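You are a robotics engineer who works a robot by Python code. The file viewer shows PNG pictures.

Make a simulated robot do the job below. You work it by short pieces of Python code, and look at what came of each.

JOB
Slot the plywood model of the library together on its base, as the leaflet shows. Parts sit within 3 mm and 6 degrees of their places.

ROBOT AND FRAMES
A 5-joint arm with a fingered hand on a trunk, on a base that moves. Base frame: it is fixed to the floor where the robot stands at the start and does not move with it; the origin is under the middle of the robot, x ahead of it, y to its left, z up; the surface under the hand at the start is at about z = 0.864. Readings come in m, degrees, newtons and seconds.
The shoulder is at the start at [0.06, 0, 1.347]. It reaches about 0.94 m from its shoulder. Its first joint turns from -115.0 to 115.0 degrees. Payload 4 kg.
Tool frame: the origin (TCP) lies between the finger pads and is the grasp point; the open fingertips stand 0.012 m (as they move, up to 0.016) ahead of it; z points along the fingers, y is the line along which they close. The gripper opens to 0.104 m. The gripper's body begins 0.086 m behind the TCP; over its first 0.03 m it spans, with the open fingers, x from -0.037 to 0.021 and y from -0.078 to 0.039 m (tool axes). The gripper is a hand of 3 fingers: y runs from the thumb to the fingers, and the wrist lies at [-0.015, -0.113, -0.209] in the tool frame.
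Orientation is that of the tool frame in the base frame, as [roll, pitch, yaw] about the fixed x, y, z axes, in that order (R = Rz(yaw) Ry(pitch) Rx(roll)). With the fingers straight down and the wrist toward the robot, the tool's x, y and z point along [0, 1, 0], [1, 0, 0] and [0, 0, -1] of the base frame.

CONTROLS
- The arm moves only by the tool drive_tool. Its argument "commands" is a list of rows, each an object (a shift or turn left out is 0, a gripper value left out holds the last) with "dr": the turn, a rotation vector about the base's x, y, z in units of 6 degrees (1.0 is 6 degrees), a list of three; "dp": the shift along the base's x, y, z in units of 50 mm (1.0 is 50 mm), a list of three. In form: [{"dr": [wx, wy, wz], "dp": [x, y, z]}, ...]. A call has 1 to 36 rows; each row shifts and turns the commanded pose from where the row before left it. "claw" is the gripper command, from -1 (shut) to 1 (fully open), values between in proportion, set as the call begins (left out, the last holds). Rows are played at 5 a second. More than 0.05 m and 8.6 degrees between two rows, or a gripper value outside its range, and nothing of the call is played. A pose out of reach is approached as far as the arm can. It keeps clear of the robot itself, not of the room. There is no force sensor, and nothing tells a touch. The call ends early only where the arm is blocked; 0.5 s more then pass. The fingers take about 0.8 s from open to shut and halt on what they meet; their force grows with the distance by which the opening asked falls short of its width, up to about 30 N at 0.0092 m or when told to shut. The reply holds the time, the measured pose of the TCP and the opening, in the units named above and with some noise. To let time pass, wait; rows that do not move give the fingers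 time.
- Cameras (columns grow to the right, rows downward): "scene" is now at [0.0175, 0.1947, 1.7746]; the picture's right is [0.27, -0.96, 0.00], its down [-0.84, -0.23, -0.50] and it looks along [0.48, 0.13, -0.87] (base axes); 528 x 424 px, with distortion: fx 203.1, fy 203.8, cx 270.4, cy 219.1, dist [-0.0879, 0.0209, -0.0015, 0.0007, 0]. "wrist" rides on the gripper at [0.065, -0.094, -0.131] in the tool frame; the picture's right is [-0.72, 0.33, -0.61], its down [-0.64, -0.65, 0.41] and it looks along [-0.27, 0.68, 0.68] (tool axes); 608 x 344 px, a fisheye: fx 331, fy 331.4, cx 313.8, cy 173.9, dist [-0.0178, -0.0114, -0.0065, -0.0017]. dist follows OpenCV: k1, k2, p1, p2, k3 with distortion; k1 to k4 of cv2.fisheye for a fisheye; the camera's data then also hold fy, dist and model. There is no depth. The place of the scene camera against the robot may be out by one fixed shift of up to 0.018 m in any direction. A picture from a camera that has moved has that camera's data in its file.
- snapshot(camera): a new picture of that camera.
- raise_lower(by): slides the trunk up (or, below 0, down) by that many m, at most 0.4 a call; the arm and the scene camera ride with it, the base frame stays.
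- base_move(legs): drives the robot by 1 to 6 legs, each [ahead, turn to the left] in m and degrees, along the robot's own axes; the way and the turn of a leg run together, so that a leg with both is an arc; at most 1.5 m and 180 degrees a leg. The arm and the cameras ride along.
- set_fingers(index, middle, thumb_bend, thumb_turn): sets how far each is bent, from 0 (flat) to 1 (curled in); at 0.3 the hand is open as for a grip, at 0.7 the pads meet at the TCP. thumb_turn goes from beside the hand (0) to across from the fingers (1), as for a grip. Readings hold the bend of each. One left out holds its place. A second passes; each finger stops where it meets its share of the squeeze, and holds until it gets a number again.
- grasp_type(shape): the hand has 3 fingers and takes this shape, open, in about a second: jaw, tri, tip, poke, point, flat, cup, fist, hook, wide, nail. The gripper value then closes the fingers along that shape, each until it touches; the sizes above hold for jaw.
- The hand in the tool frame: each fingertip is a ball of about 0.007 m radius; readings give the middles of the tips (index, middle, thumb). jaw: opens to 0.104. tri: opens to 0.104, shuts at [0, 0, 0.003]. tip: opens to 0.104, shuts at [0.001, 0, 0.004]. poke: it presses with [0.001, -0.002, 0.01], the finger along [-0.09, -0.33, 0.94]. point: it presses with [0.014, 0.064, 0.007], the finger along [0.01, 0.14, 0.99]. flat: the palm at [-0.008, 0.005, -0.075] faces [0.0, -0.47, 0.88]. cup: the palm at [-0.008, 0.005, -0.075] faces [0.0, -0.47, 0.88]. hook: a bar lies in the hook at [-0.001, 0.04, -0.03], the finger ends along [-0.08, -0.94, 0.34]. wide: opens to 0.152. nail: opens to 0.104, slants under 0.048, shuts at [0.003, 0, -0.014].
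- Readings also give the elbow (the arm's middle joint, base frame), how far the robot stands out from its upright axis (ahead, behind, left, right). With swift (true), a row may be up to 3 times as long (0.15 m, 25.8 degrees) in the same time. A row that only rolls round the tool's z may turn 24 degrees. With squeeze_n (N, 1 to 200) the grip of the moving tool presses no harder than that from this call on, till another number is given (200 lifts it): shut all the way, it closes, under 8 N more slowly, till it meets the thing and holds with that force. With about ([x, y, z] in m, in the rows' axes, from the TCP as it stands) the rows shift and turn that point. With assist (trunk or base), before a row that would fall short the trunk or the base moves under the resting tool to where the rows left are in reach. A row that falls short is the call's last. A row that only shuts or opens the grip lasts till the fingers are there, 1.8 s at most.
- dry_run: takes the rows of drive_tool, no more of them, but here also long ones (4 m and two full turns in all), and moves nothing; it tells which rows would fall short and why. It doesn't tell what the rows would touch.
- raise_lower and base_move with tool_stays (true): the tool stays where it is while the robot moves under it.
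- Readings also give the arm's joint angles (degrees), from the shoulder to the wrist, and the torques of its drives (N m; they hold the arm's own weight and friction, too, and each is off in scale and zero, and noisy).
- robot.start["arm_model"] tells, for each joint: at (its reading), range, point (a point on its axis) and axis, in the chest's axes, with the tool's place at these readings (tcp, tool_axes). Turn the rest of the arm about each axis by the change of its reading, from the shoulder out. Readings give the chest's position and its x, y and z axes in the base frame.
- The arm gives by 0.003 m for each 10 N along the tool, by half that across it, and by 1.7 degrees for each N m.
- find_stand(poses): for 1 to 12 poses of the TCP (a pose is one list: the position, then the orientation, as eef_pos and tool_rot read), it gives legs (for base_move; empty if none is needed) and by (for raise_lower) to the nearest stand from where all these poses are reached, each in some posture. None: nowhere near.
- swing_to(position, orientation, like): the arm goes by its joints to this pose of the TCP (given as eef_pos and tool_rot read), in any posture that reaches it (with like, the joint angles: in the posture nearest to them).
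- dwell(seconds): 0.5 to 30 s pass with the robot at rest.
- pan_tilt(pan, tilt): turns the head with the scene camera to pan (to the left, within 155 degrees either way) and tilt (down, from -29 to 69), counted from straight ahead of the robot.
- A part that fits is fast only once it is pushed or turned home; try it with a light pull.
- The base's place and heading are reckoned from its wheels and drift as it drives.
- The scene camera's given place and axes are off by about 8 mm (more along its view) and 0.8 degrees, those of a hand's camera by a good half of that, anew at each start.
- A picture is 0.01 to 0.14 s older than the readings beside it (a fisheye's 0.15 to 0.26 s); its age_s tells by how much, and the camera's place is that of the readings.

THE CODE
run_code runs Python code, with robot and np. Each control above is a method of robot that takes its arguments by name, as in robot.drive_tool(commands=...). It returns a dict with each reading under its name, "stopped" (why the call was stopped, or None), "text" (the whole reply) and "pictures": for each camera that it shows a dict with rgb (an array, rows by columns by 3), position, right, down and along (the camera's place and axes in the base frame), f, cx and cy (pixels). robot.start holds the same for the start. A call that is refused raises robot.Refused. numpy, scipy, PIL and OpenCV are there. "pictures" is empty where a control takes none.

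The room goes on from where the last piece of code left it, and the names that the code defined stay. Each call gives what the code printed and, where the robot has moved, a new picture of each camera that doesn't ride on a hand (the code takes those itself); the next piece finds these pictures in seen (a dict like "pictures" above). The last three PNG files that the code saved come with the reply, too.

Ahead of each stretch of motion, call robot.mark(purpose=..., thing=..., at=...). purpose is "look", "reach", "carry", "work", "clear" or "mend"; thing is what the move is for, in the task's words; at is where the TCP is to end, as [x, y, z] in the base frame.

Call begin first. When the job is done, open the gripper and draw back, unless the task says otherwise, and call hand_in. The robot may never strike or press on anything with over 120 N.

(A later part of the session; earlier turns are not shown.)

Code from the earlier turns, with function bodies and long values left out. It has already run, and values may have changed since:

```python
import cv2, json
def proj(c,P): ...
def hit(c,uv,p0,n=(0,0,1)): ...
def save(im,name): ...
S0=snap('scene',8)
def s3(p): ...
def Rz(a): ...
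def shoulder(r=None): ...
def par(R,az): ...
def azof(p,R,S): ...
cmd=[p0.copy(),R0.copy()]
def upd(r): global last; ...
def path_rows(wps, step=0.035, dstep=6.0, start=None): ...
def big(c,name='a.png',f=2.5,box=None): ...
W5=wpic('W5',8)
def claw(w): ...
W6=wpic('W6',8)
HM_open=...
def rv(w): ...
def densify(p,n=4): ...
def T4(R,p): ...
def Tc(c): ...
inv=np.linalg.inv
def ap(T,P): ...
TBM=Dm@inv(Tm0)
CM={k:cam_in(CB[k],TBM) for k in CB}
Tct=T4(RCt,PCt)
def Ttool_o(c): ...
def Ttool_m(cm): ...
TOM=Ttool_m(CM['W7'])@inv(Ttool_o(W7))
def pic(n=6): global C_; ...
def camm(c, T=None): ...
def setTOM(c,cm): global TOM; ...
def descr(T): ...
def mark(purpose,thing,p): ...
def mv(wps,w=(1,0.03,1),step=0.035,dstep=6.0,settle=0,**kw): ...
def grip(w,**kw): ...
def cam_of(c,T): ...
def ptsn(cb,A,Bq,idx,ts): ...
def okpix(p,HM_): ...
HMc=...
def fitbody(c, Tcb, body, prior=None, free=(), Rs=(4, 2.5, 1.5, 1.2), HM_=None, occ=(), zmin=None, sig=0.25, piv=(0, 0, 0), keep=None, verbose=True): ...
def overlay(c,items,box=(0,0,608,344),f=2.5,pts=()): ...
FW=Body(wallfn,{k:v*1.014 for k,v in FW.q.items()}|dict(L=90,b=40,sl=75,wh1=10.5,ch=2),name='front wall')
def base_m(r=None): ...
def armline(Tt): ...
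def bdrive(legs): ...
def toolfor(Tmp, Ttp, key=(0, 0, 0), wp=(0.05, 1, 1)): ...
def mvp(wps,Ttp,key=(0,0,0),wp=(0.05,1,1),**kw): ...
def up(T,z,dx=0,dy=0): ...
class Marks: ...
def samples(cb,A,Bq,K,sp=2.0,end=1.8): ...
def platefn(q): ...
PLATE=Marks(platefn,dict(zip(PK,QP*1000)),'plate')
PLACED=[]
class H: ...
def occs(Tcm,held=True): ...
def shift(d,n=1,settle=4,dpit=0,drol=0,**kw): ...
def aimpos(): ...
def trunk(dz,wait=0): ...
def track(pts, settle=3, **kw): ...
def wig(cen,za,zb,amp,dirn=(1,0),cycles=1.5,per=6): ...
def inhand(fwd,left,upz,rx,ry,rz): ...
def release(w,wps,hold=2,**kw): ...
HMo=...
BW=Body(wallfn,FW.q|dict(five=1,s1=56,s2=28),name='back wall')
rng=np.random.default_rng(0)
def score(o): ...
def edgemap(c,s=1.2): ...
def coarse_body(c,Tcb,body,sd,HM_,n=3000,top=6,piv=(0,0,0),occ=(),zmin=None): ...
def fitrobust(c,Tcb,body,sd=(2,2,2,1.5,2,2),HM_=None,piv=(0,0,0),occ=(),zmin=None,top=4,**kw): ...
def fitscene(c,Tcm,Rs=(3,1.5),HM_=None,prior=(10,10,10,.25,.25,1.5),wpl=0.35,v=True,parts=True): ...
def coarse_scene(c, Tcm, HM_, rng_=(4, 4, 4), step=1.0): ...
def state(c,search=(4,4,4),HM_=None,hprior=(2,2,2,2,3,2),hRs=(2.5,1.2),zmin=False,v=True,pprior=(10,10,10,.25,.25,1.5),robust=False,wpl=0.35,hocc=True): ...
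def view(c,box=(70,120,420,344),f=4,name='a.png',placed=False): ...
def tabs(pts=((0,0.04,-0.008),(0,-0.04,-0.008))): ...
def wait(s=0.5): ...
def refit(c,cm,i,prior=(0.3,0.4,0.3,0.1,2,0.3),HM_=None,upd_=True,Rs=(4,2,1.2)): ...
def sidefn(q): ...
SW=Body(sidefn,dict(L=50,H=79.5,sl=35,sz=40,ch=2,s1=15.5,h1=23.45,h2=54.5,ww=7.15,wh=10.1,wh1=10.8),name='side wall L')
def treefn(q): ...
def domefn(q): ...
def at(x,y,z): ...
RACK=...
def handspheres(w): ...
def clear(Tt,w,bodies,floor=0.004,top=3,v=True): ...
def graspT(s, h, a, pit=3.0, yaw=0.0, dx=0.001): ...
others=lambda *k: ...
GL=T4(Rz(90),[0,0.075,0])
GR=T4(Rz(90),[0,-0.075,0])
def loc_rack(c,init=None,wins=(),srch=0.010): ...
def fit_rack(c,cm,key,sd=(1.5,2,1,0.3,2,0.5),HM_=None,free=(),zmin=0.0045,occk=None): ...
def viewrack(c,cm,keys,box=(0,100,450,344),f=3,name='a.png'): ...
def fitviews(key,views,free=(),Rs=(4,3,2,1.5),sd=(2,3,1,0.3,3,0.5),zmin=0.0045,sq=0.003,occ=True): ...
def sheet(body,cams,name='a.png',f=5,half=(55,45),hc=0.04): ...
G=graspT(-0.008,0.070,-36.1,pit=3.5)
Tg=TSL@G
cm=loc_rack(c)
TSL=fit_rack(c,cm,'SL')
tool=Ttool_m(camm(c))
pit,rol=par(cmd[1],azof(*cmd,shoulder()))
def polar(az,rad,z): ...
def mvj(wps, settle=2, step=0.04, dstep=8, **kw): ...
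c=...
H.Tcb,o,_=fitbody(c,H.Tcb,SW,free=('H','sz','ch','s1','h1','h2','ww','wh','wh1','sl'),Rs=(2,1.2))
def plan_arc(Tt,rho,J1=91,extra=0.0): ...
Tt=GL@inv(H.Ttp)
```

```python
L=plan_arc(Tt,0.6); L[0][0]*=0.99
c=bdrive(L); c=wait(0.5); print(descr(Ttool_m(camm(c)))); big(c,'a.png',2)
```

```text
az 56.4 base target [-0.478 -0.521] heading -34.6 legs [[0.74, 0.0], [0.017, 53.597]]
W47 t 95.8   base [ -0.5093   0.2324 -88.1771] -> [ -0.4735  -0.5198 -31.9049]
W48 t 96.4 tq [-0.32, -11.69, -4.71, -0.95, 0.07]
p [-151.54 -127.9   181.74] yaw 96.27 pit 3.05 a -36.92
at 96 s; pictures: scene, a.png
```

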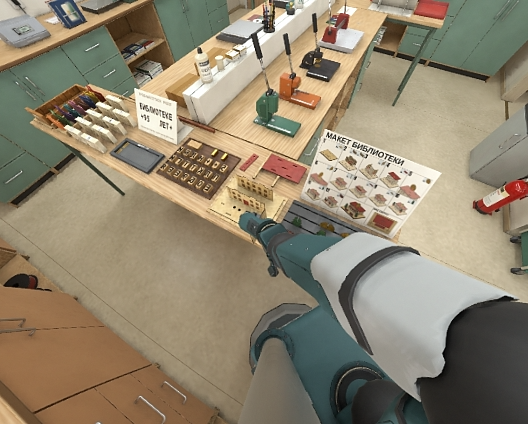

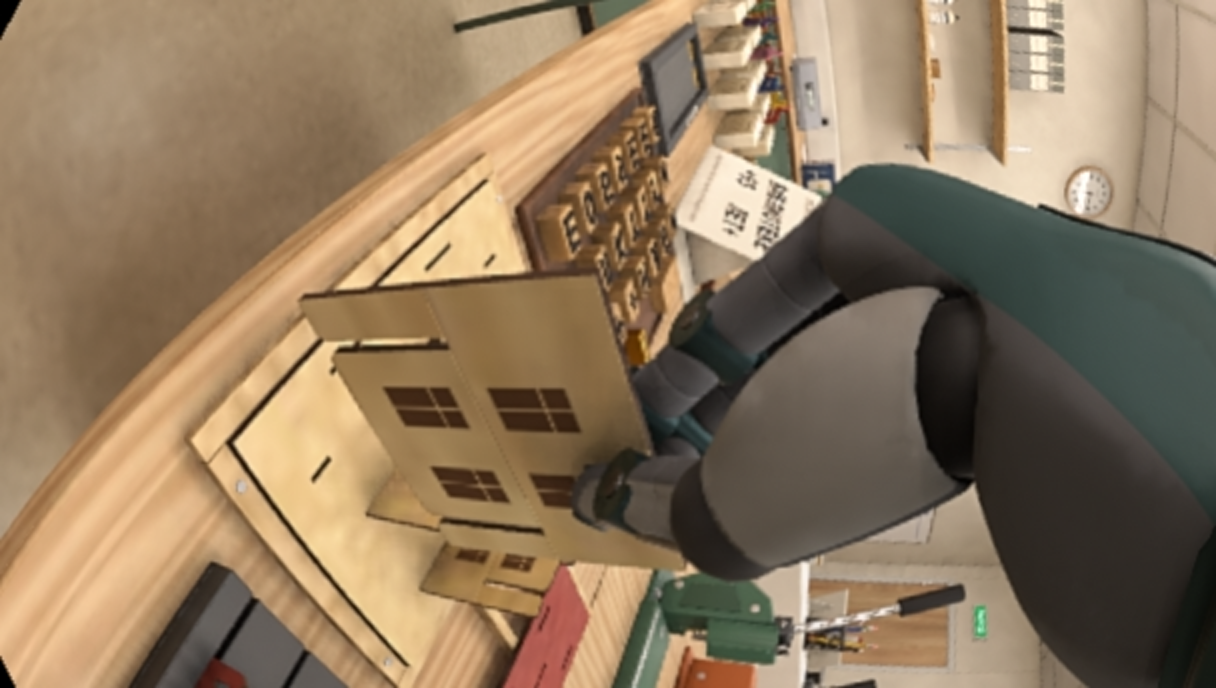

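```python
def scenepts(c,Tcm,HM_,margin=0.003,nmax=400):
    oc=occs(Tcm); Ps=[];Ns=[]; cm=cam_of(c,Tcm)
    for i,(b,Tp) in enumerate([(PLATE,np.eye(4))]+PLACED):
        cb=cam_of(c,inv(Tp)@Tcm); A,Bq,K=b.segs(cb['position']); idx,ts=samples(cb,A,Bq,K,sp=3,end=1.2)
        if not len(idx): continue
        P,p,tg,nn=ptsn(cb,A,Bq,idx,ts); Pm=ap(Tp,P); ok=okpix(p,HM_)&(K[idx]!=1)&(Pm[:,2]>-1e-4)
        for j,(ob,To) in enumerate(oc):
            if j!=i-1: ok&=~ob.hides(ap(To,cm['position']),ap(To,Pm),margin)
        Ps.append(Pm[ok]); Ns.append(nn[ok])
    P,nn=np.vstack(Ps),np.vstack(Ns); k=rng.permutation(len(P))[:nmax]; return P[k],nn[k]
def wide_search(c,HM_=None,r=24,yaws=np.arange(-3,3.1,1.0),zs=(-3,0,3)):
    HM_=HMc if HM_ is None else HM_; Tcm=Tc(camm(c)); P,nn=scenepts(c,Tcm,HM_,nmax=300); gx,gy=edgemap(c,1.3); cm=cam_of(c,Tcm); out=[]
    bad=HM_.copy()
    if H.body is not None:
        m=np.zeros((344,608),np.uint8); o=densify(H.body.geo()[0]); cv2.fillPoly(m,[np.round(proj(cam_of(c,H.Tcb),np.c_[np.zeros(len(o)),o])).astype(np.int32)],1); bad|=cv2.dilate(m,np.ones((9,9)))>0
    gx=gx*~bad[...,None]; gy=gy*~bad[...,None]
    E=np.stack(np.meshgrid(np.arange(-r,r+.1,1.5),np.arange(-r,r+.1,1.5),zs),-1).reshape(-1,3)*1e-3
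    for yw in yaws:
        q=proj(cm,(P@Rz(yw).T)[None]+E[:,None]); i=np.clip(np.round(q[...,0]).astype(int),0,607); j=np.clip(np.round(q[...,1]).astype(int),0,343)
        S=np.minimum(np.sqrt(((gx[j,i]*nn[:,0,None]+gy[j,i]*nn[:,1,None])**2).sum(-1)),0.06).mean(1)
        for k in np.argsort(-S)[:2]: out.append((S[k],yw,E[k]))
    out.sort(key=lambda t:-t[0]); best=None
    for s_,yw,e in out[:5]:
        T,sc=fitscene(c,inv(T4(Rz(yw),e))@Tcm,HM_=HM_,v=False)
        if best is None or sc>best[0]: best=(sc,T,yw,e)
    print('  wide',len(P),round(best[0]),best[2],best[3]*1e3); b0=base_m(); setTOM(c,cam_of(c,best[1])); print('  base',np.round(b0,4),'->',np.round(base_m(),4))
wide_search(c); cm=state(c); view(c,(60,60,400,344),3.5,placed=True); print(toolfor(GL,H.Ttp,wp=(1,1,1))[1])
```

```text
wide 145 66 3.0 [-12.   10.5   0. ]
  base [ -0.4735  -0.5198 -31.9163] -> [ -0.4825  -0.5145 -34.0365]
  fit side wall L n 631 mad 0.20 e [-0.27 -0.09  0.27 -0.13  0.29  0.46] sd [0.11 0.1  0.09 0.05 0.06 0.05] 
  scene plate:39/0.09 front wall:18/0.36 back wall:75/0.32 e [-1.91 -0.04  2.01 -0.03 -0.08 -0.03] sd [0.7  0.58 0.85 0.23 0.22 0.17]
  tool p [-146.35 -134.94  182.22] yaw 94.17 pit 3.08 a -36.73  vis-read [ 0.2 -0.1  0.1]
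   in hand (fwd,left,up) [ -9.11  47.48 -49.31] rot xyz [35.74  5.87  0.43]
   PART vs goal p [-154.49 -215.99  113.91] rot [-2.5  -1.02  2.73]
[-0.0964  0.0653 -0.1329]
at 96 s; pictures: a.png
```

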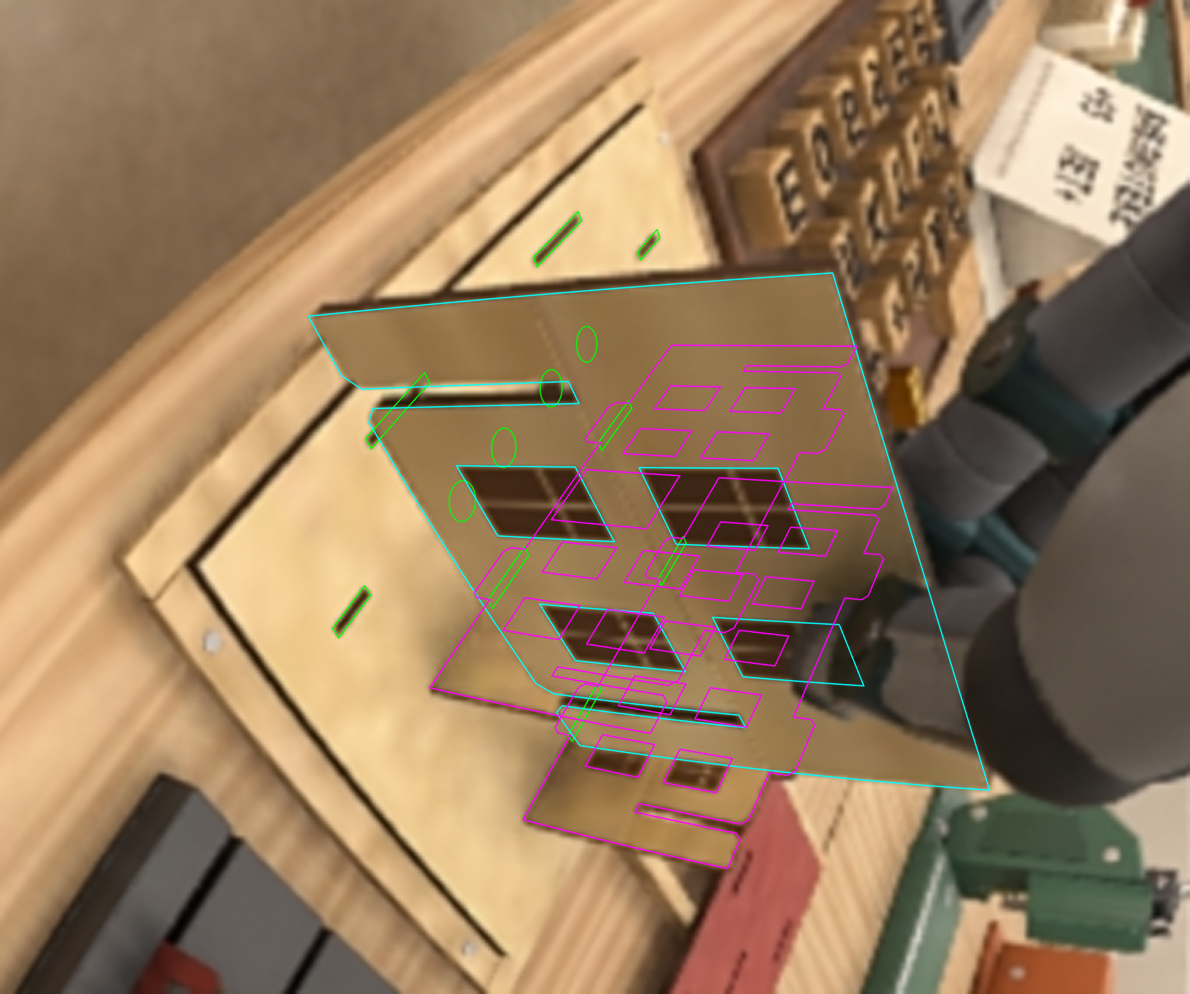

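```python
WP=(1,1,1.5)
c=mvp([(up(GL,0.108,-0.02,-0.025),),(up(GL,0.094),0.02)],H.Ttp,wp=WP,settle=4); cm=state(c,search=(8,8,6)); view(c,(0,60,400,344),3.5,placed=True)
```

```text
part turn left [-0.14  0.09 -0.08]
W49 t 99.0   | rd-cmd [-0.6   0.46 -0.37] [ 0.05 -0.1   0.04] res [-0.  0.  0.] open 0.0 tq [-0.36, -21.58, -6.45, -1.05, 0.05]
  fit side wall L n 612 mad 0.21 e [ 0.09 -0.09 -0.03 -0.02  0.2  -0.09] sd [0.11 0.1  0.08 0.04 0.06 0.05] 
  scene plate:85/0.10 front wall:476/0.12 back wall:348/0.14 e [ 0.02 -0.14 -0.12 -0.04 -0.47 -0.36] sd [0.08 0.09 0.13 0.1  0.04 0.06]
  tool p [  9.6   79.31 160.09] yaw 91.67 pit 5.62 a -35.60 vis-aim [ 0.2   1.55 -2.27] [0.09 0.37 0.4 ] vis-read [ 0.8  1.1 -1.9]
   in hand (fwd,left,up) [ -9.23  47.41 -49.39] rot xyz [35.72  6.08  0.41]
   PART vs goal p [-0.12  1.47 91.75] rot [-0.2   0.21  0.23]
at 99 s; pictures: scene, a.png
```

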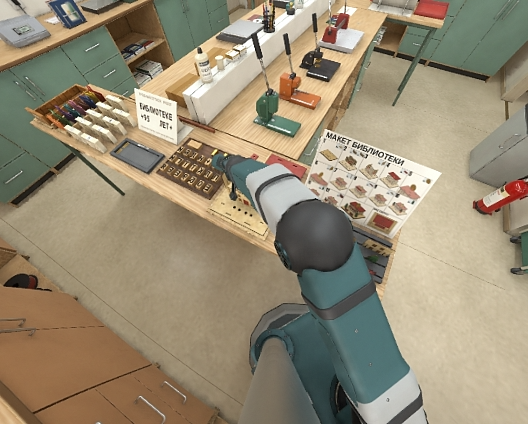

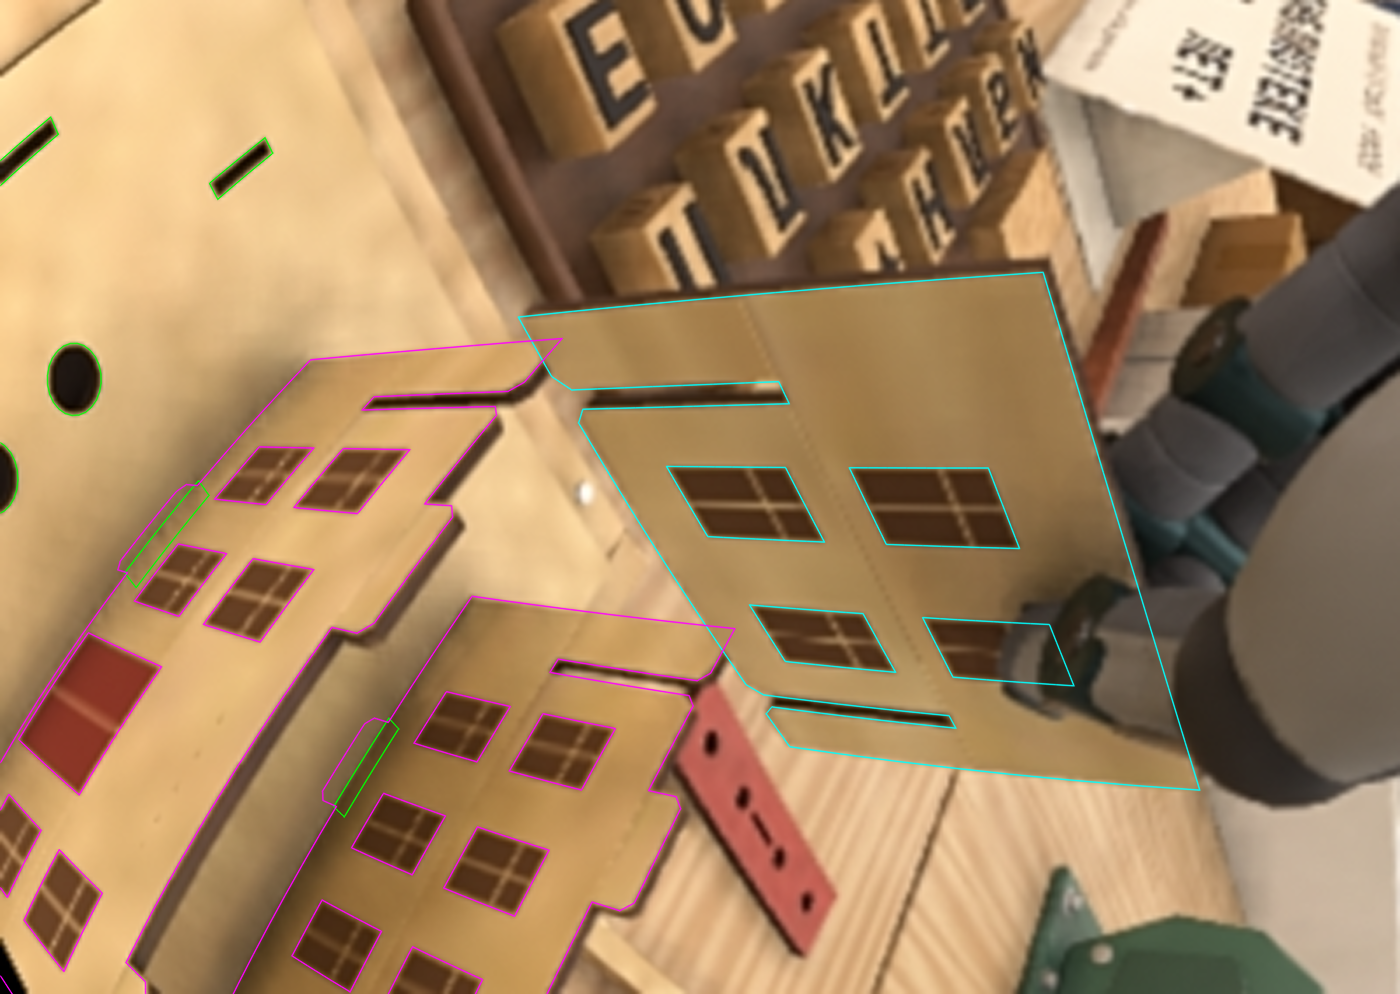

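```python
def slotpts(side):
    return np.array([ap(T,[0,side*0.075,0.06]) for b,T in PLACED[:2]])
sp=slotpts(1); print(sp*1e3); GL2=T4(Rz(np.degrees(np.arctan2(sp[1,1]-sp[0,1],sp[1,0]-sp[0,0]))+90),[*sp.mean(0)[:2],0]); H.goal=GL2
mark('work','side wall',(GL2@inv(H.Ttp))[:3,3])
c=mvp([(up(GL2,0.084),0.008),(up(GL2,0.074),0.004),(up(GL2,0.047),0.012)],H.Ttp,wp=WP,settle=3); cm=state(c,v=False)
```

```text
[[-34.5013  74.6957  60.5526]
 [ 35.0228  74.806   60.2945]]
 part turn left [ 0.08 -0.05  0.05]
W50 t 101.1   | rd-cmd [ 0.33 -2.47  2.08] [-0.09  0.06 -0.27] res [ 0. -0. -0.] open 0.0 tq [0.87, -19.45, -4.94, -0.26, 0.07]
  tool p [  8.81  74.51 117.93] yaw 91.37 pit 5.90 a -36.12 vis-aim [-1.01 -2.75  2.56] [ 0.03 -0.37 -0.26] vis-read [-1.3 -0.3  0.5]
   in hand (fwd,left,up) [ -7.69  47.   -49.86] rot xyz [35.44  4.25  1.54]
   PART vs goal p [-0.   -1.11 49.52] rot [ 1.46 -0.66  1.4 ]
at 101 s; pictures: scene
```

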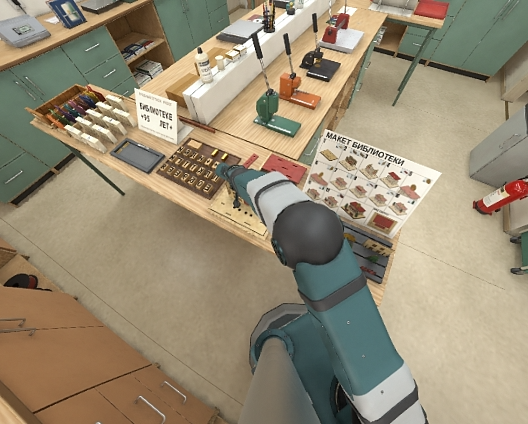

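```python
cm=state(c,v=True); refit(c,cm,0,HM_=HMc,upd_=False); refit(c,cm,1,HM_=HMc,upd_=False); clear(Ttool_m(cm),0.003,PLACED); view(c,(0,60,400,344),3.5,placed=True); big(c,'b.png',5,(100,110,380,310))
```

```text
fit side wall L n 484 mad 0.18 e [-0.01  0.01  0.01  0.01 -0.01  0.02] sd [0.11 0.11 0.09 0.05 0.06 0.06] 
  scene plate:136/0.17 front wall:525/0.08 back wall:278/0.16 e [-1.01 -0.01  0.99 -0.02  0.01 -0.01] sd [0.05 0.07 0.1  0.08 0.04 0.05]
  tool p [  8.78  74.49 117.96] yaw 91.38 pit 5.91 a -36.14 vis-aim [-1.04 -2.78  2.59] [ 0.05 -0.39 -0.25] vis-read [-0. -0.  0.]
   in hand (fwd,left,up) [ -7.69  47.01 -49.84] rot xyz [35.45  4.23  1.56]
   PART vs goal p [-0.03 -1.11 49.55] rot [ 1.49 -0.66  1.42]
   front wall p [-35.07  -0.33   0.38] rot [-0.07  0.43 -0.25] n 525 mad 0.08
   back wall p [35.05 -0.37  0.63] rot [-0.09 -0.02  0.21] n 279 mad 0.13
  clear [(30.5, 'back wall', 'thumb'), (42.1, 'front wall', 'thumb'), (101.2, 'floor', 'index')]
at 101 s; pictures: a.png, b.png
```

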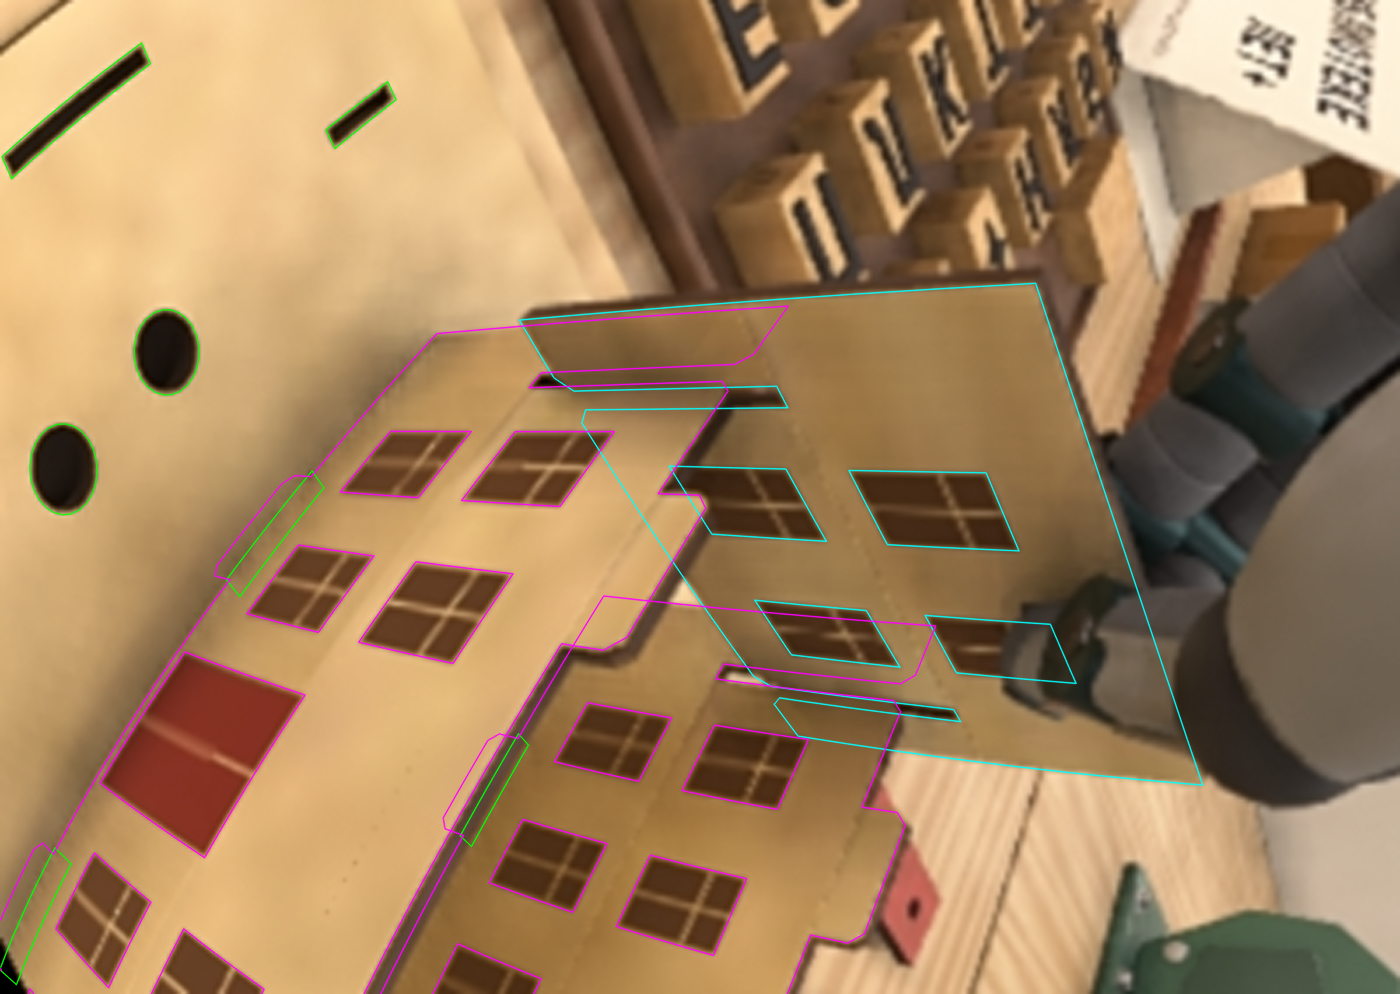

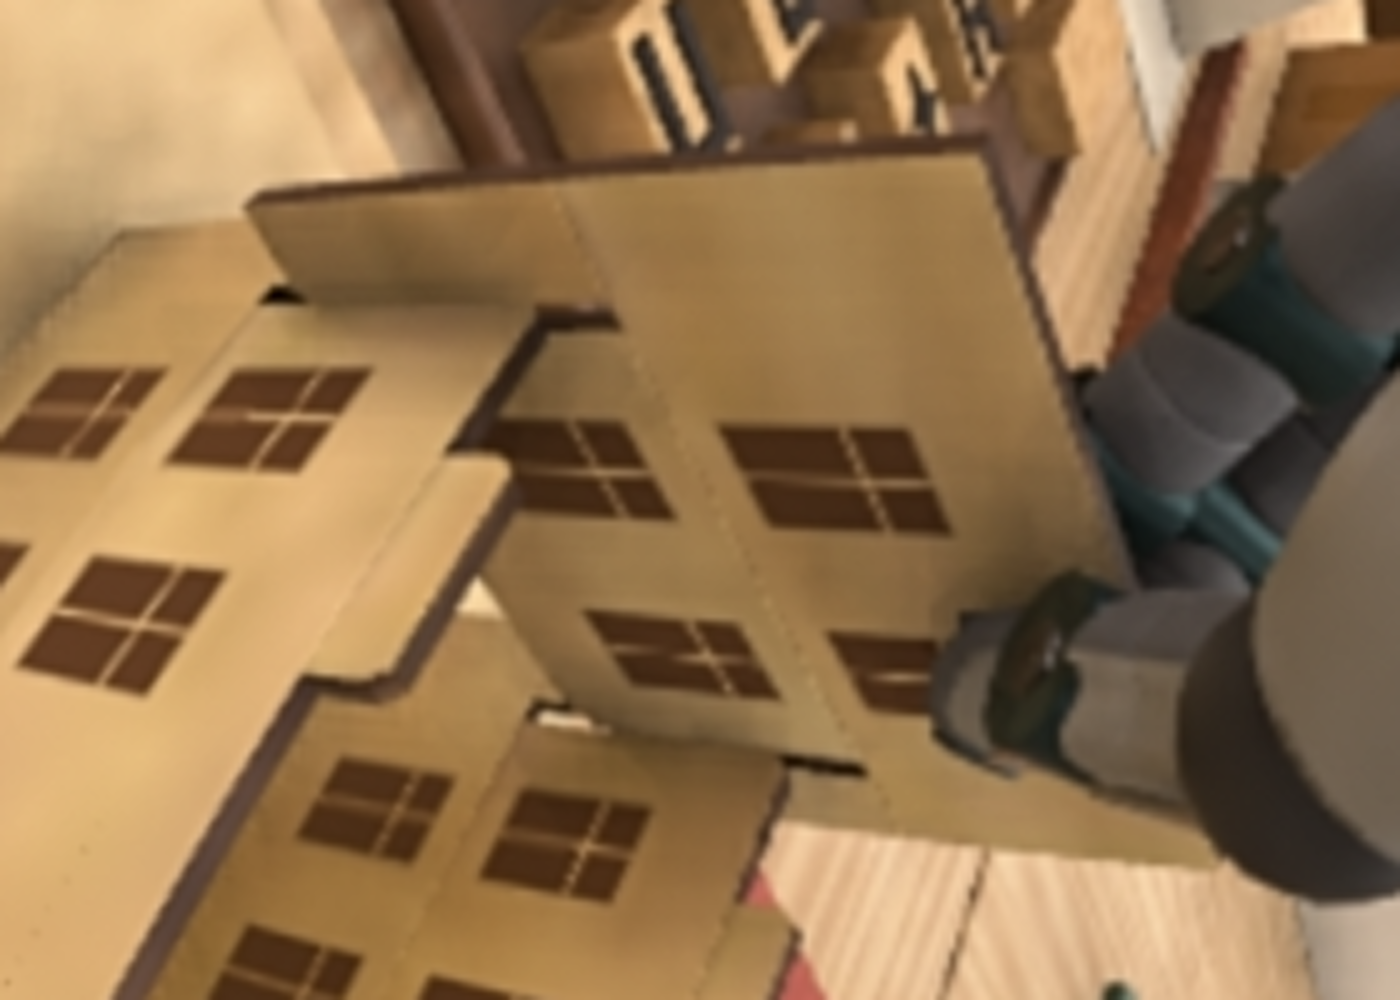

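```python
KS_=((0,0.035,0.0),(0,-0.035,0.0),(0,0.035,0.04),(0,-0.035,0.04))
c=shift([0.3,3.4,0.5],n=2); cm=state(c,v=False); e=tabs(KS_)
```

```text
W51 t 102.4   shift [0.3 3.4 0.5] dJ [-0.1  0.5 -1.3  0.9  0. ] tq [-0.54, -21.73, -6.87, -1.07, 0.07]
  tool p [ 10.97  77.35 118.34] yaw 91.35 pit 6.04 a -35.66 vis-aim [ 1.89 -0.54 -0.12] [ 0.12  0.48 -0.11] vis-read [ 1.2 -1.3  0.5]
   in hand (fwd,left,up) [ -9.85  47.12 -49.62] rot xyz [35.59  6.54  1.05]
   PART vs goal p [ 1.42 -0.29 49.9 ] rot [-0.4   0.02  0.28]
   keys [[1.42, -0.46, 49.91], [1.42, -0.12, 49.89], [1.43, -0.17, 49.91], [1.43, 0.16, 49.89]]
at 102 s; pictures: scene
```

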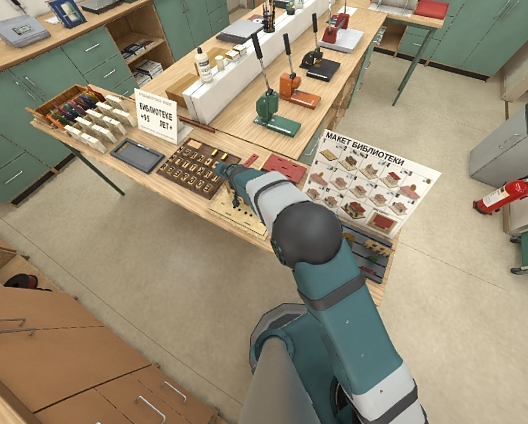

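```python
c=shift([-1.4,0.1,-6.5],n=2); cm=state(c,v=False); e=tabs(KS_)
```

```text
W52 t 103.7   shift [-1.4  0.1 -6.5] dJ [-0.1  0.6  0.3 -0.8  0.1] tq [-0.45, -21.78, -6.84, -1.02, 0.09]
  tool p [  8.48  76.75 111.9 ] yaw 91.40 pit 6.13 a -35.60 vis-aim [-1.09 -0.7   0.06] [ 0.09  0.06 -0.03] vis-read [ 0.1 -1.  -0.8]
   in hand (fwd,left,up) [ -9.69  47.1  -49.7 ] rot xyz [35.57  6.5   0.9 ]
   PART vs goal p [-1.09 -0.62 43.42] rot [-0.23  0.06  0.2 ]
   keys [[-1.08, -0.74, 43.46], [-1.09, -0.49, 43.39], [-1.04, -0.58, 43.46], [-1.04, -0.34, 43.39]]
at 104 s; pictures: scene
```

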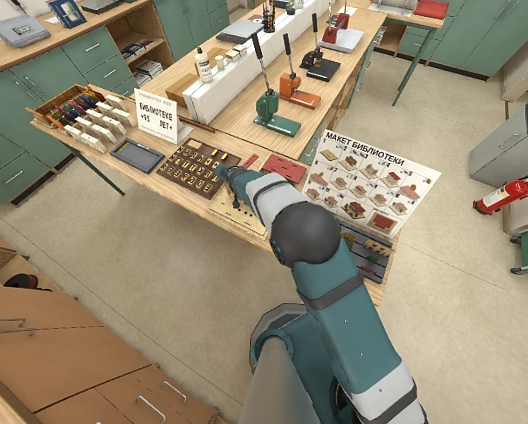

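```python
c=track([(0.6,0.45,-2),(0.6,0.45,-5),(0.6,0.45,-9),(0.6,0.45,-14),(0.6,0.45,-20)]); cm=state(c,v=False); e=tabs(KS_)
```

```text
W53 t 105.4   to [  0.6    0.45 -20.  ] dJ [ 0.   2.4 -1.2 -1.3  0. ] tq [-0.58, -22.0, -6.64, -1.08, 0.09]
  tool p [ 9.81 77.72 91.73] yaw 91.48 pit 6.26 a -35.89 vis-aim [ 0.73  0.52 -0.17] [ 0.13 -0.28  0.08] vis-read [-1.6  0.2  0.4]
   in hand (fwd,left,up) [-10.38  47.39 -49.02] rot xyz [35.96  6.7   1.3 ]
   PART vs goal p [-0.02 -0.24 23.51] rot [-0.41  0.15  0.59]
   keys [[-0.02, -0.6, 23.6], [-0.03, 0.12, 23.42], [0.08, -0.31, 23.6], [0.08, 0.41, 23.41]]
at 105 s; pictures: scene
```

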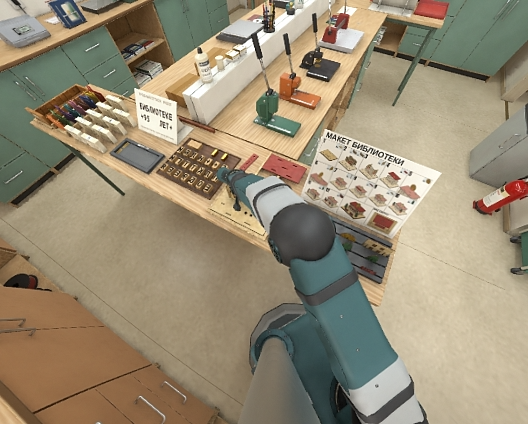

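```python
c=track([(-0.2,0,-8),(-0.2,0,-16),(-0.2,0,-21),(-0.2,0,-24),(-0.2,0,-26)]); cm=state(c,v=False,zmin=True); e=tabs(KS_)
```

```text
W54 t 107.1   to [ -0.2   0.  -26. ] dJ [ 0.   2.8 -0.9 -2.2  0. ] tq [-1.57, -17.07, -3.15, 0.11, 0.23]
  tool p [ 9.47 77.43 68.74] yaw 91.45 pit 6.46 a -35.52 vis-aim [-0.14 -0.29  3.  ] [0.2  0.37 0.01] vis-read [ 1.8 -0.5  0.9]
   in hand (fwd,left,up) [-10.64  47.21 -48.88] rot xyz [36.31  7.29  1.23]
   PART vs goal p [-0.74 -0.57  0.76] rot [-0.74  0.88  0.38]
   keys [[-0.73, -0.8, 1.3], [-0.74, -0.34, 0.21], [-0.12, -0.29, 1.29], [-0.13, 0.17, 0.21]]
at 107 s; pictures: scene
```

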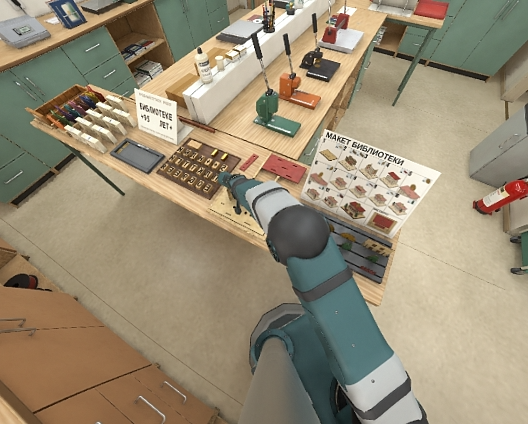

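```python
c=shift([-1.3,0.2,-1.0],settle=3); cm=state(c,v=False,zmin=True); e=tabs(KS_)
```

```text
W55 t 108.0   shift [-1.3  0.2 -1. ] dJ [-0.1  0.1 -0.2  0.1  0. ] tq [-2.08, -15.49, -2.66, 0.37, 0.28]
  tool p [ 9.5  77.73 68.64] yaw 91.54 pit 6.99 a -35.48 vis-aim [1.33 0.1  0.9 ] [0.52 0.06 0.  ] vis-read [ 0.2 -0.5 -0.2]
   in hand (fwd,left,up) [-11.09  47.22 -49.07] rot xyz [36.4   7.86  1.51]
   PART vs goal p [-0.66 -0.1   0.42] rot [-0.84  1.02  0.57]
   keys [[-0.65, -0.45, 1.05], [-0.67, 0.24, -0.21], [0.06, 0.14, 1.04], [0.05, 0.83, -0.22]]
at 108 s; pictures: scene
```

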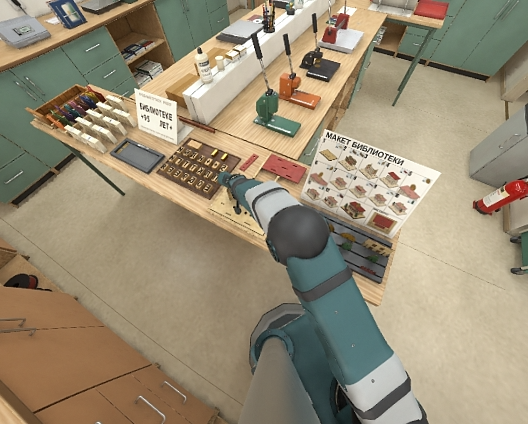

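```python
TSLp=H.T.copy(); tool=Ttool_m(cm); pit,rol=par(cmd[1],azof(*cmd,shoulder()))
mark('clear','side wall',tool[:3,3]+[-0.03,-0.04,0.08])
def releasej(w,wps,hold=3,settle=3,step=0.035,dstep=8):
    rows,pp,RR=path_rows([(ap(inv(TOM),x[0]),)+tuple(x[1:]) for x in wps],step,dstep)
    r=upd(robot.drive_tool(commands=[{'dp':[0,0,0]}]*hold+rows+[{'dp':[0,0,0]}]*settle,claw=claw(w))); c=pic(); c['aim']=TOM@T4(RR,pp)
    print(c['name'],'t',r['time'],r['stopped'] or '',[l for l in r['text'].split('\n') if 'short' in l or 'block' in l] or '','open',r['opening']); return c
c=releasej(0.016,[(tool[:3,3]+[0,0,0.035],pit,rol,0.018),(tool[:3,3]+[-0.02,-0.03,0.07],pit,rol)],hold=2)
PLACED.append((SW,TSLp)); RACK.pop('SL'); H.body=None
cm=state(c,HM_=HMo,search=(6,6,6))
for i in range(3): refit(c,cm,i,prior=(0.5,0.5,0.7,1,1,0.5))
view(c,(0,60,400,344),3.5,placed=True)
```

```text
W56 t 110.6   open 0.0168
  scene plate:164/0.09 front wall:553/0.15 back wall:328/0.18 side wall L:250/0.21 e [-0.56  0.08  0.12  0.39  0.12  0.02] sd [0.05 0.08 0.09 0.08 0.04 0.05]
  tool p [-11.27  48.45 132.47] yaw 91.62 pit 6.42 a -35.45 vis-aim [-0.77  0.72 -6.17] [-0.57  0.01 -0.02] vis-read [-0.7  2.8 -0.5]
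   front wall p [-35.03   0.11   0.29] rot [ 0.16  0.48 -0.2 ] n 551 mad 0.09
   back wall p [35.11  0.19  0.03] rot [0.28 0.28 0.17] n 326 mad 0.12
   side wall L p [-0.42 74.53  1.35] rot [ 0.37  0.65 90.26] n 246 mad 0.13
at 111 s; pictures: scene, a.png
```

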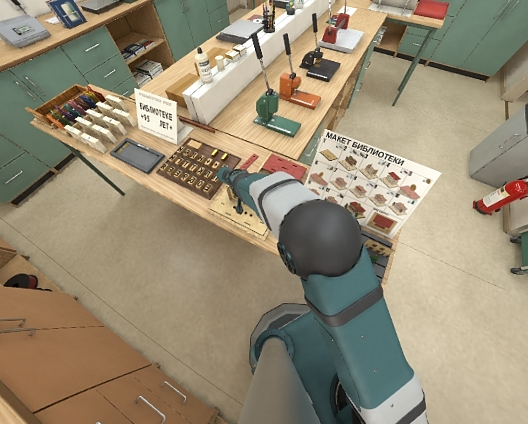

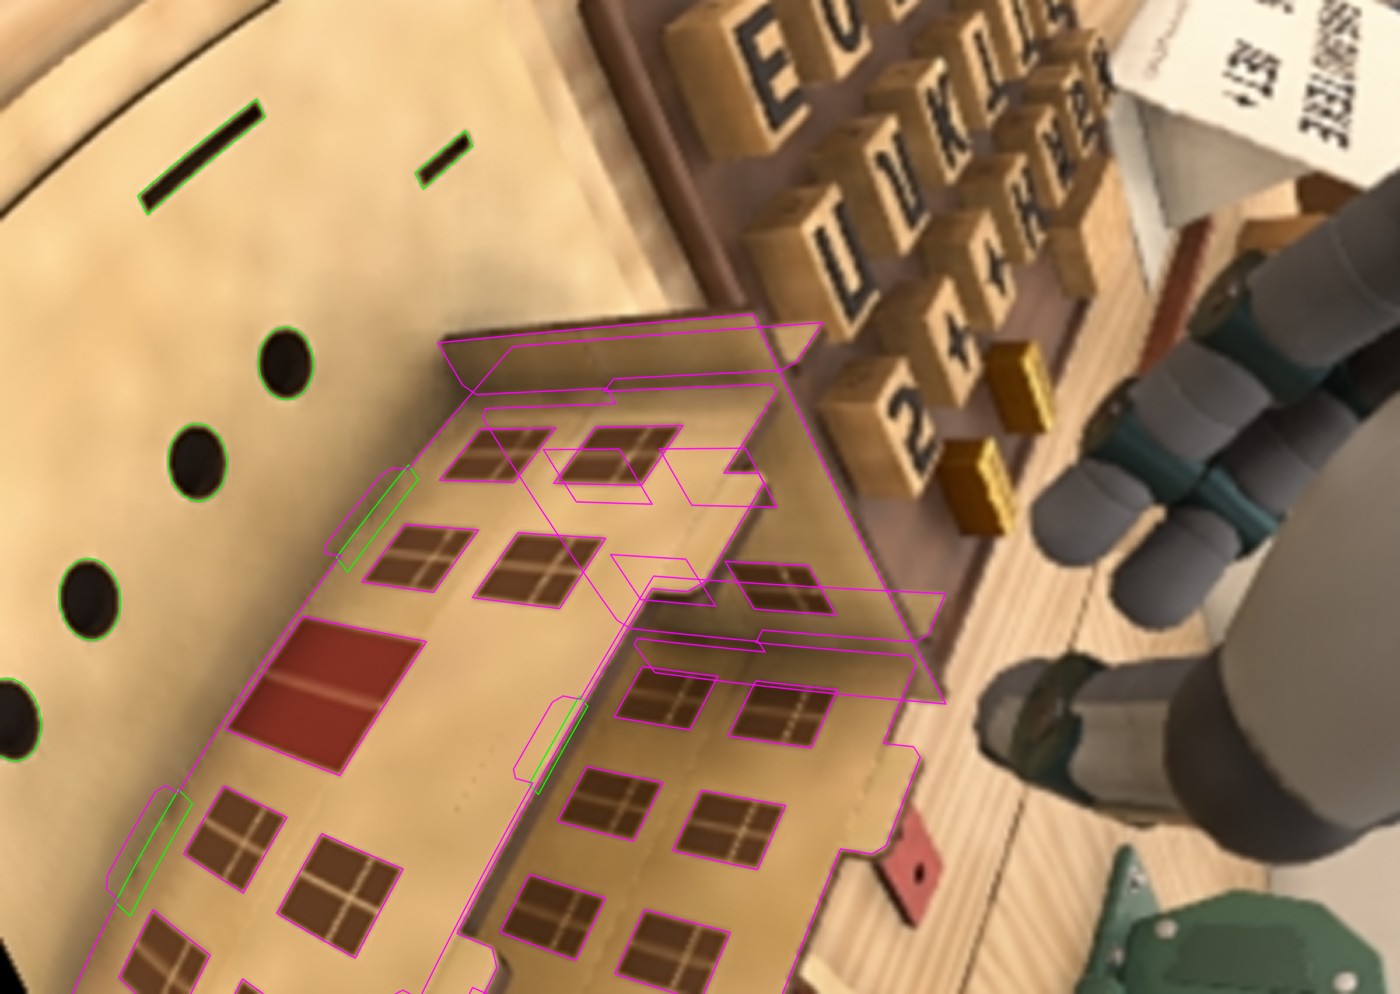

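```python
PLACED[0]=(FW,T4(rv(np.radians([0,0.40,-0.23])),[-0.0351,-0.00022,0.00045])); PLACED[1]=(BW,T4(rv(np.radians([0,0.22,0.18])),[0.0350,-0.0002,0.00035]))
def plan_turn_line(Tt,hf):
    w,d=armline(Tt); x,y,h=base_m(); f=np.array([np.cos(np.radians(hf)),np.sin(np.radians(hf))]); S=np.array([x,y])+0.06*f
    s,rad=np.linalg.solve(np.c_[f,d],w-S); print('turn %.1f travel %.4f wrist radial %.3f az %.1f'%(hf-h,s,rad,np.degrees(np.arctan2(d[1],d[0])))); return [[0,hf-h],[s,0]]
RACK['SR'][0].q=dict(SW.q); RACK['SR'][0].piv=SW.piv
Tg=RACK['SR'][1]@graspT(-0.009,0.070,-36,pit=4.5,yaw=1.0)
mark('reach','side wall',Tg[:3,3])
c=mvj([(polar(45,0.62,0.17),pit,rol),(polar(33,0.55,0.17),pit,rol),(polar(21,0.53,0.165),pit,rol)],settle=0,step=0.048)
c=bdrive(plan_turn_line(Tg,-90.0)); c=wait(0.5); print(descr(Ttool_m(camm(c)))); big(c,'a.png',2)
```

```text
W57 t 113.2   open 0.0168 J [-56.3, 22.2, 130.3, -27.2, -46.0]
turn -56.4 travel -0.3827 wrist radial 0.448 az -34.8
W58 t 118.0   base [ -0.4758  -0.5205 -33.6211] -> [ -0.4617  -0.1307 -91.8437]
W59 t 118.5 tq [-0.18, -12.98, -4.49, -0.98, 0.06]
p [ -40.08 -512.08  167.05] yaw -0.40 pit 5.52 a -35.57
at 118 s; pictures: scene, a.png
```

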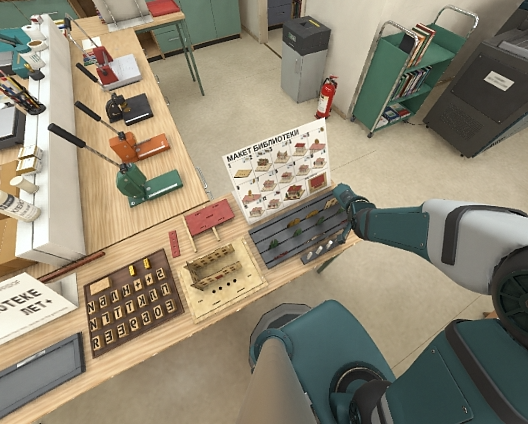

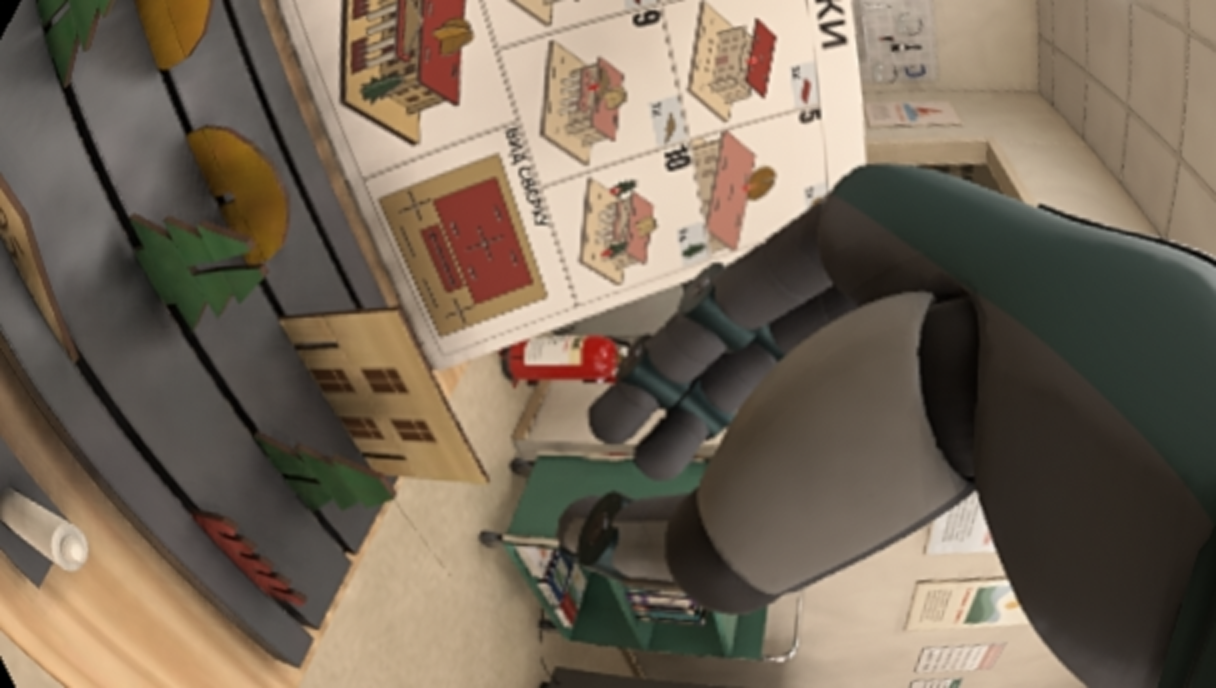

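```python
def fix_turn(dh_odom,pt,k=0.038):
    global TOM
    Q=Rz(-k*dh_odom); p=np.array([pt[0],pt[1],0]); TOM=T4(Q,p-Q@p)@TOM
fix_turn(-58.2,(-0.4758,-0.5205)); print(np.round(base_m(),4))
cm=loc_rack(c,srch=0.016); setTOM(c,cm); print(np.round(base_m(),4)); TSR=fit_rack(c,cm,'SR',sd=(2,3,1.5,0.3,2,0.5))
for k in ('TA2','TB1','TB2'): RACK[k][0].q.update({n:RACK['TA1'][0].q[n] for n in ('w0','z1','a1','b1','z2','a2','b2','z3','a3','b3','H')})
cs=fitviews('TB2',[(c['name'],HMo),('W0',HM_open),('W27',HMo)]); viewrack(c,cm,['SR','TB2','TA2','DB'],(0,40,400,344))
```

```text
[ -0.4771  -0.1318 -89.6291]
 vis p [ -44.35 -505.39  176.74] yaw 1.69 pit 5.82 a -35.84 n 35 med 0.12 sd [0.38 0.71 0.71 0.06 0.11 0.11]
[ -0.4807  -0.14   -89.7681]
  fit side wall R n 311 mad 0.15 e [-0.57  0.71  0.55  0.21  0.02  0.2 ] sd [0.33 0.35 0.34 0.12 0.15 0.12] 
   side wall R p [  17.25 -544.79   -4.06] rot [0.85 1.02 0.64]
tree B2 p [ -24.34 -548.96   -7.54] rot [ 0.01  0.23 -0.12] [(115, 0.25), (49, 0.32), (68, 0.35)] {}
at 118 s; pictures: a.png
```

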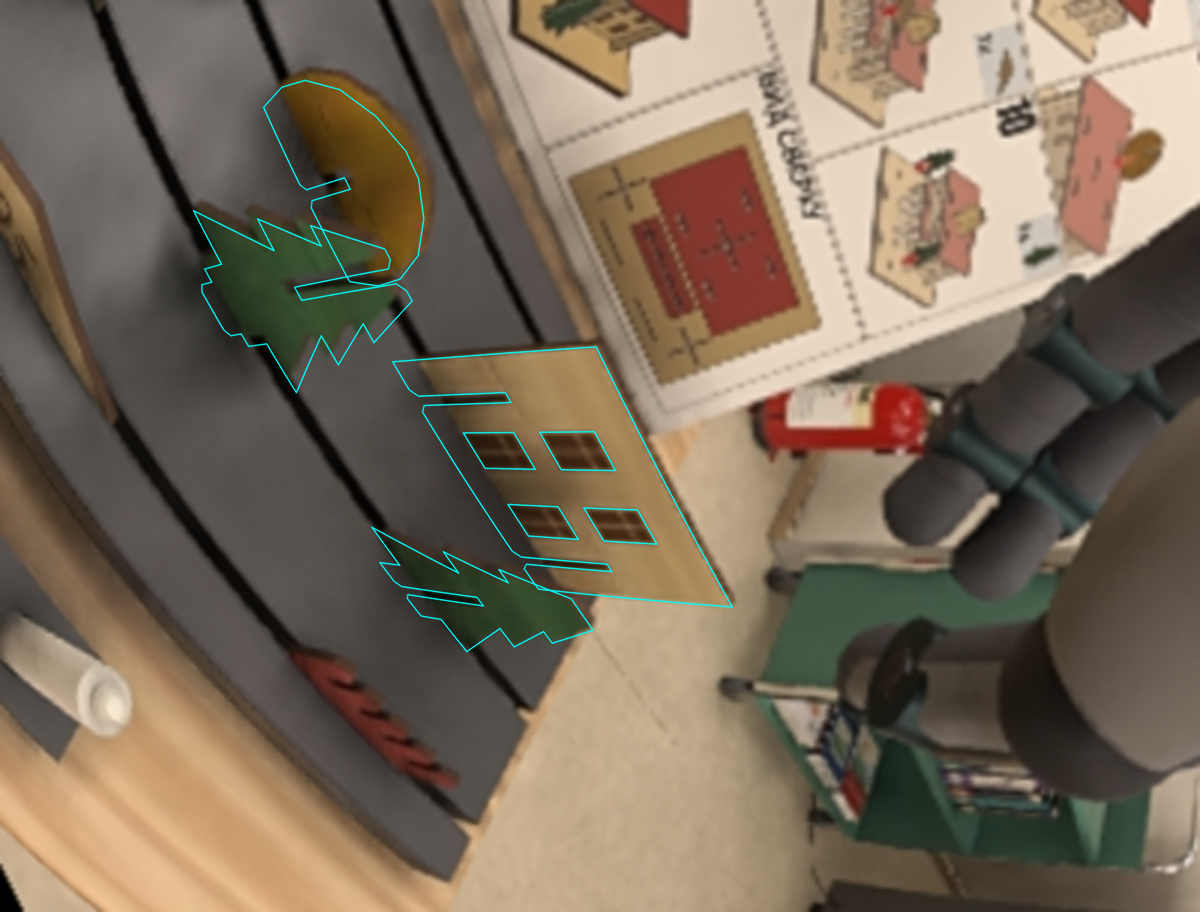

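```python
def level():
    global TOM
    p=cmd[0]; pm=ap(TOM,p); yaw=np.degrees(np.arctan2(TOM[1,0]-TOM[0,1],TOM[0,0]+TOM[1,1])); Q=Rz(yaw); TOM=T4(Q,pm-Q@p)
def bdrive(legs,wait_=0.5):
    level(); b0=base_m(); r=upd(robot.base_move(legs=[[float(a),float(b)] for a,b in legs])); msg=[l for l in r['text'].split('\n') if 'short' in l or 'bump' in l]; st=r['stopped']
    if wait_: r=upd(robot.dwell(seconds=wait_))
    c=pic(); b1=base_m(); dh=b1[2]-b0[2]
    if any(abs(l[1])>3 for l in legs): fix_turn(dh,b0[:2] if abs(legs[0][1])>3 else b1[:2])
    print(c['name'],'t',r['time'],st or '',msg or '','base',np.round(b0,4),'->',np.round(base_m(),4)); return c
RACK['SR']=(RACK['SR'][0],T4(rv(np.radians([0,1,0])),[0.0185,-0.547,-0.006])); TSR=RACK['SR'][1]
Tg=TSR@graspT(-0.009,0.070,-36,pit=4.5,yaw=1.0); level()
c=mv([(Tg[:3,3]+[-0.005,0.01,0.06],Tg[:3,:3]),(Tg[:3,3]+[0,0.004,0.04],Tg[:3,:3])],settle=3,claw=claw(0.013))
cm=loc_rack(c); setTOM(c,cm); TSR=fit_rack(c,cm,'SR',sd=(2,3,2,0.3,2,0.5)); fit_rack(c,cm,'TB2',sd=(1,2,1,.2,3,.3)); viewrack(c,cm,['SR','TB2','TA2','DB'],(0,40,400,344))
print(descr(inv(TSR)@Ttool_m(cm)))
```

```text
W60 t 120.0   | rd-cmd [-1.29 -2.4  -2.41] [-0.06  0.12 -0.15] res [-0.    2.09 -0.  ] open 0.0115 tq [-0.59, -17.61, -4.34, -1.02, 0.1]
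 vis p [  19.87 -553.28   99.96] yaw 0.25 pit 3.41 a -33.88 n 18 med 0.09 sd [0.4  0.78 0.58 0.09 0.11 0.17]
   vis-aim [-0.85 -1.28 -4.01] [ 0.02  0.1  -0.75]  vis-read [ 0.44  1.12 -1.6 ]
  fit side wall R n 467 mad 0.14 e [-0.03  0.04  0.02  0.02  0.01  0.02] sd [0.12 0.15 0.14 0.06 0.08 0.07] 
   side wall R p [  18.8  -544.6    -5.51] rot [0.47 0.61 0.18]
  fit tree B2 n 150 mad 0.24 e [ 0.01 -0.06 -0.07 -0.01  0.01 -0.07] sd [0.27 0.64 0.57 0.19 0.15 0.2 ] 
   tree B2 p [ -24.56 -547.17   -8.34] rot [-0.02  0.34 -0.34]
p [ -0.08  -7.83 105.55] yaw 0.10 pit 4.01 a -34.35
at 120 s; pictures: scene, a.png
```

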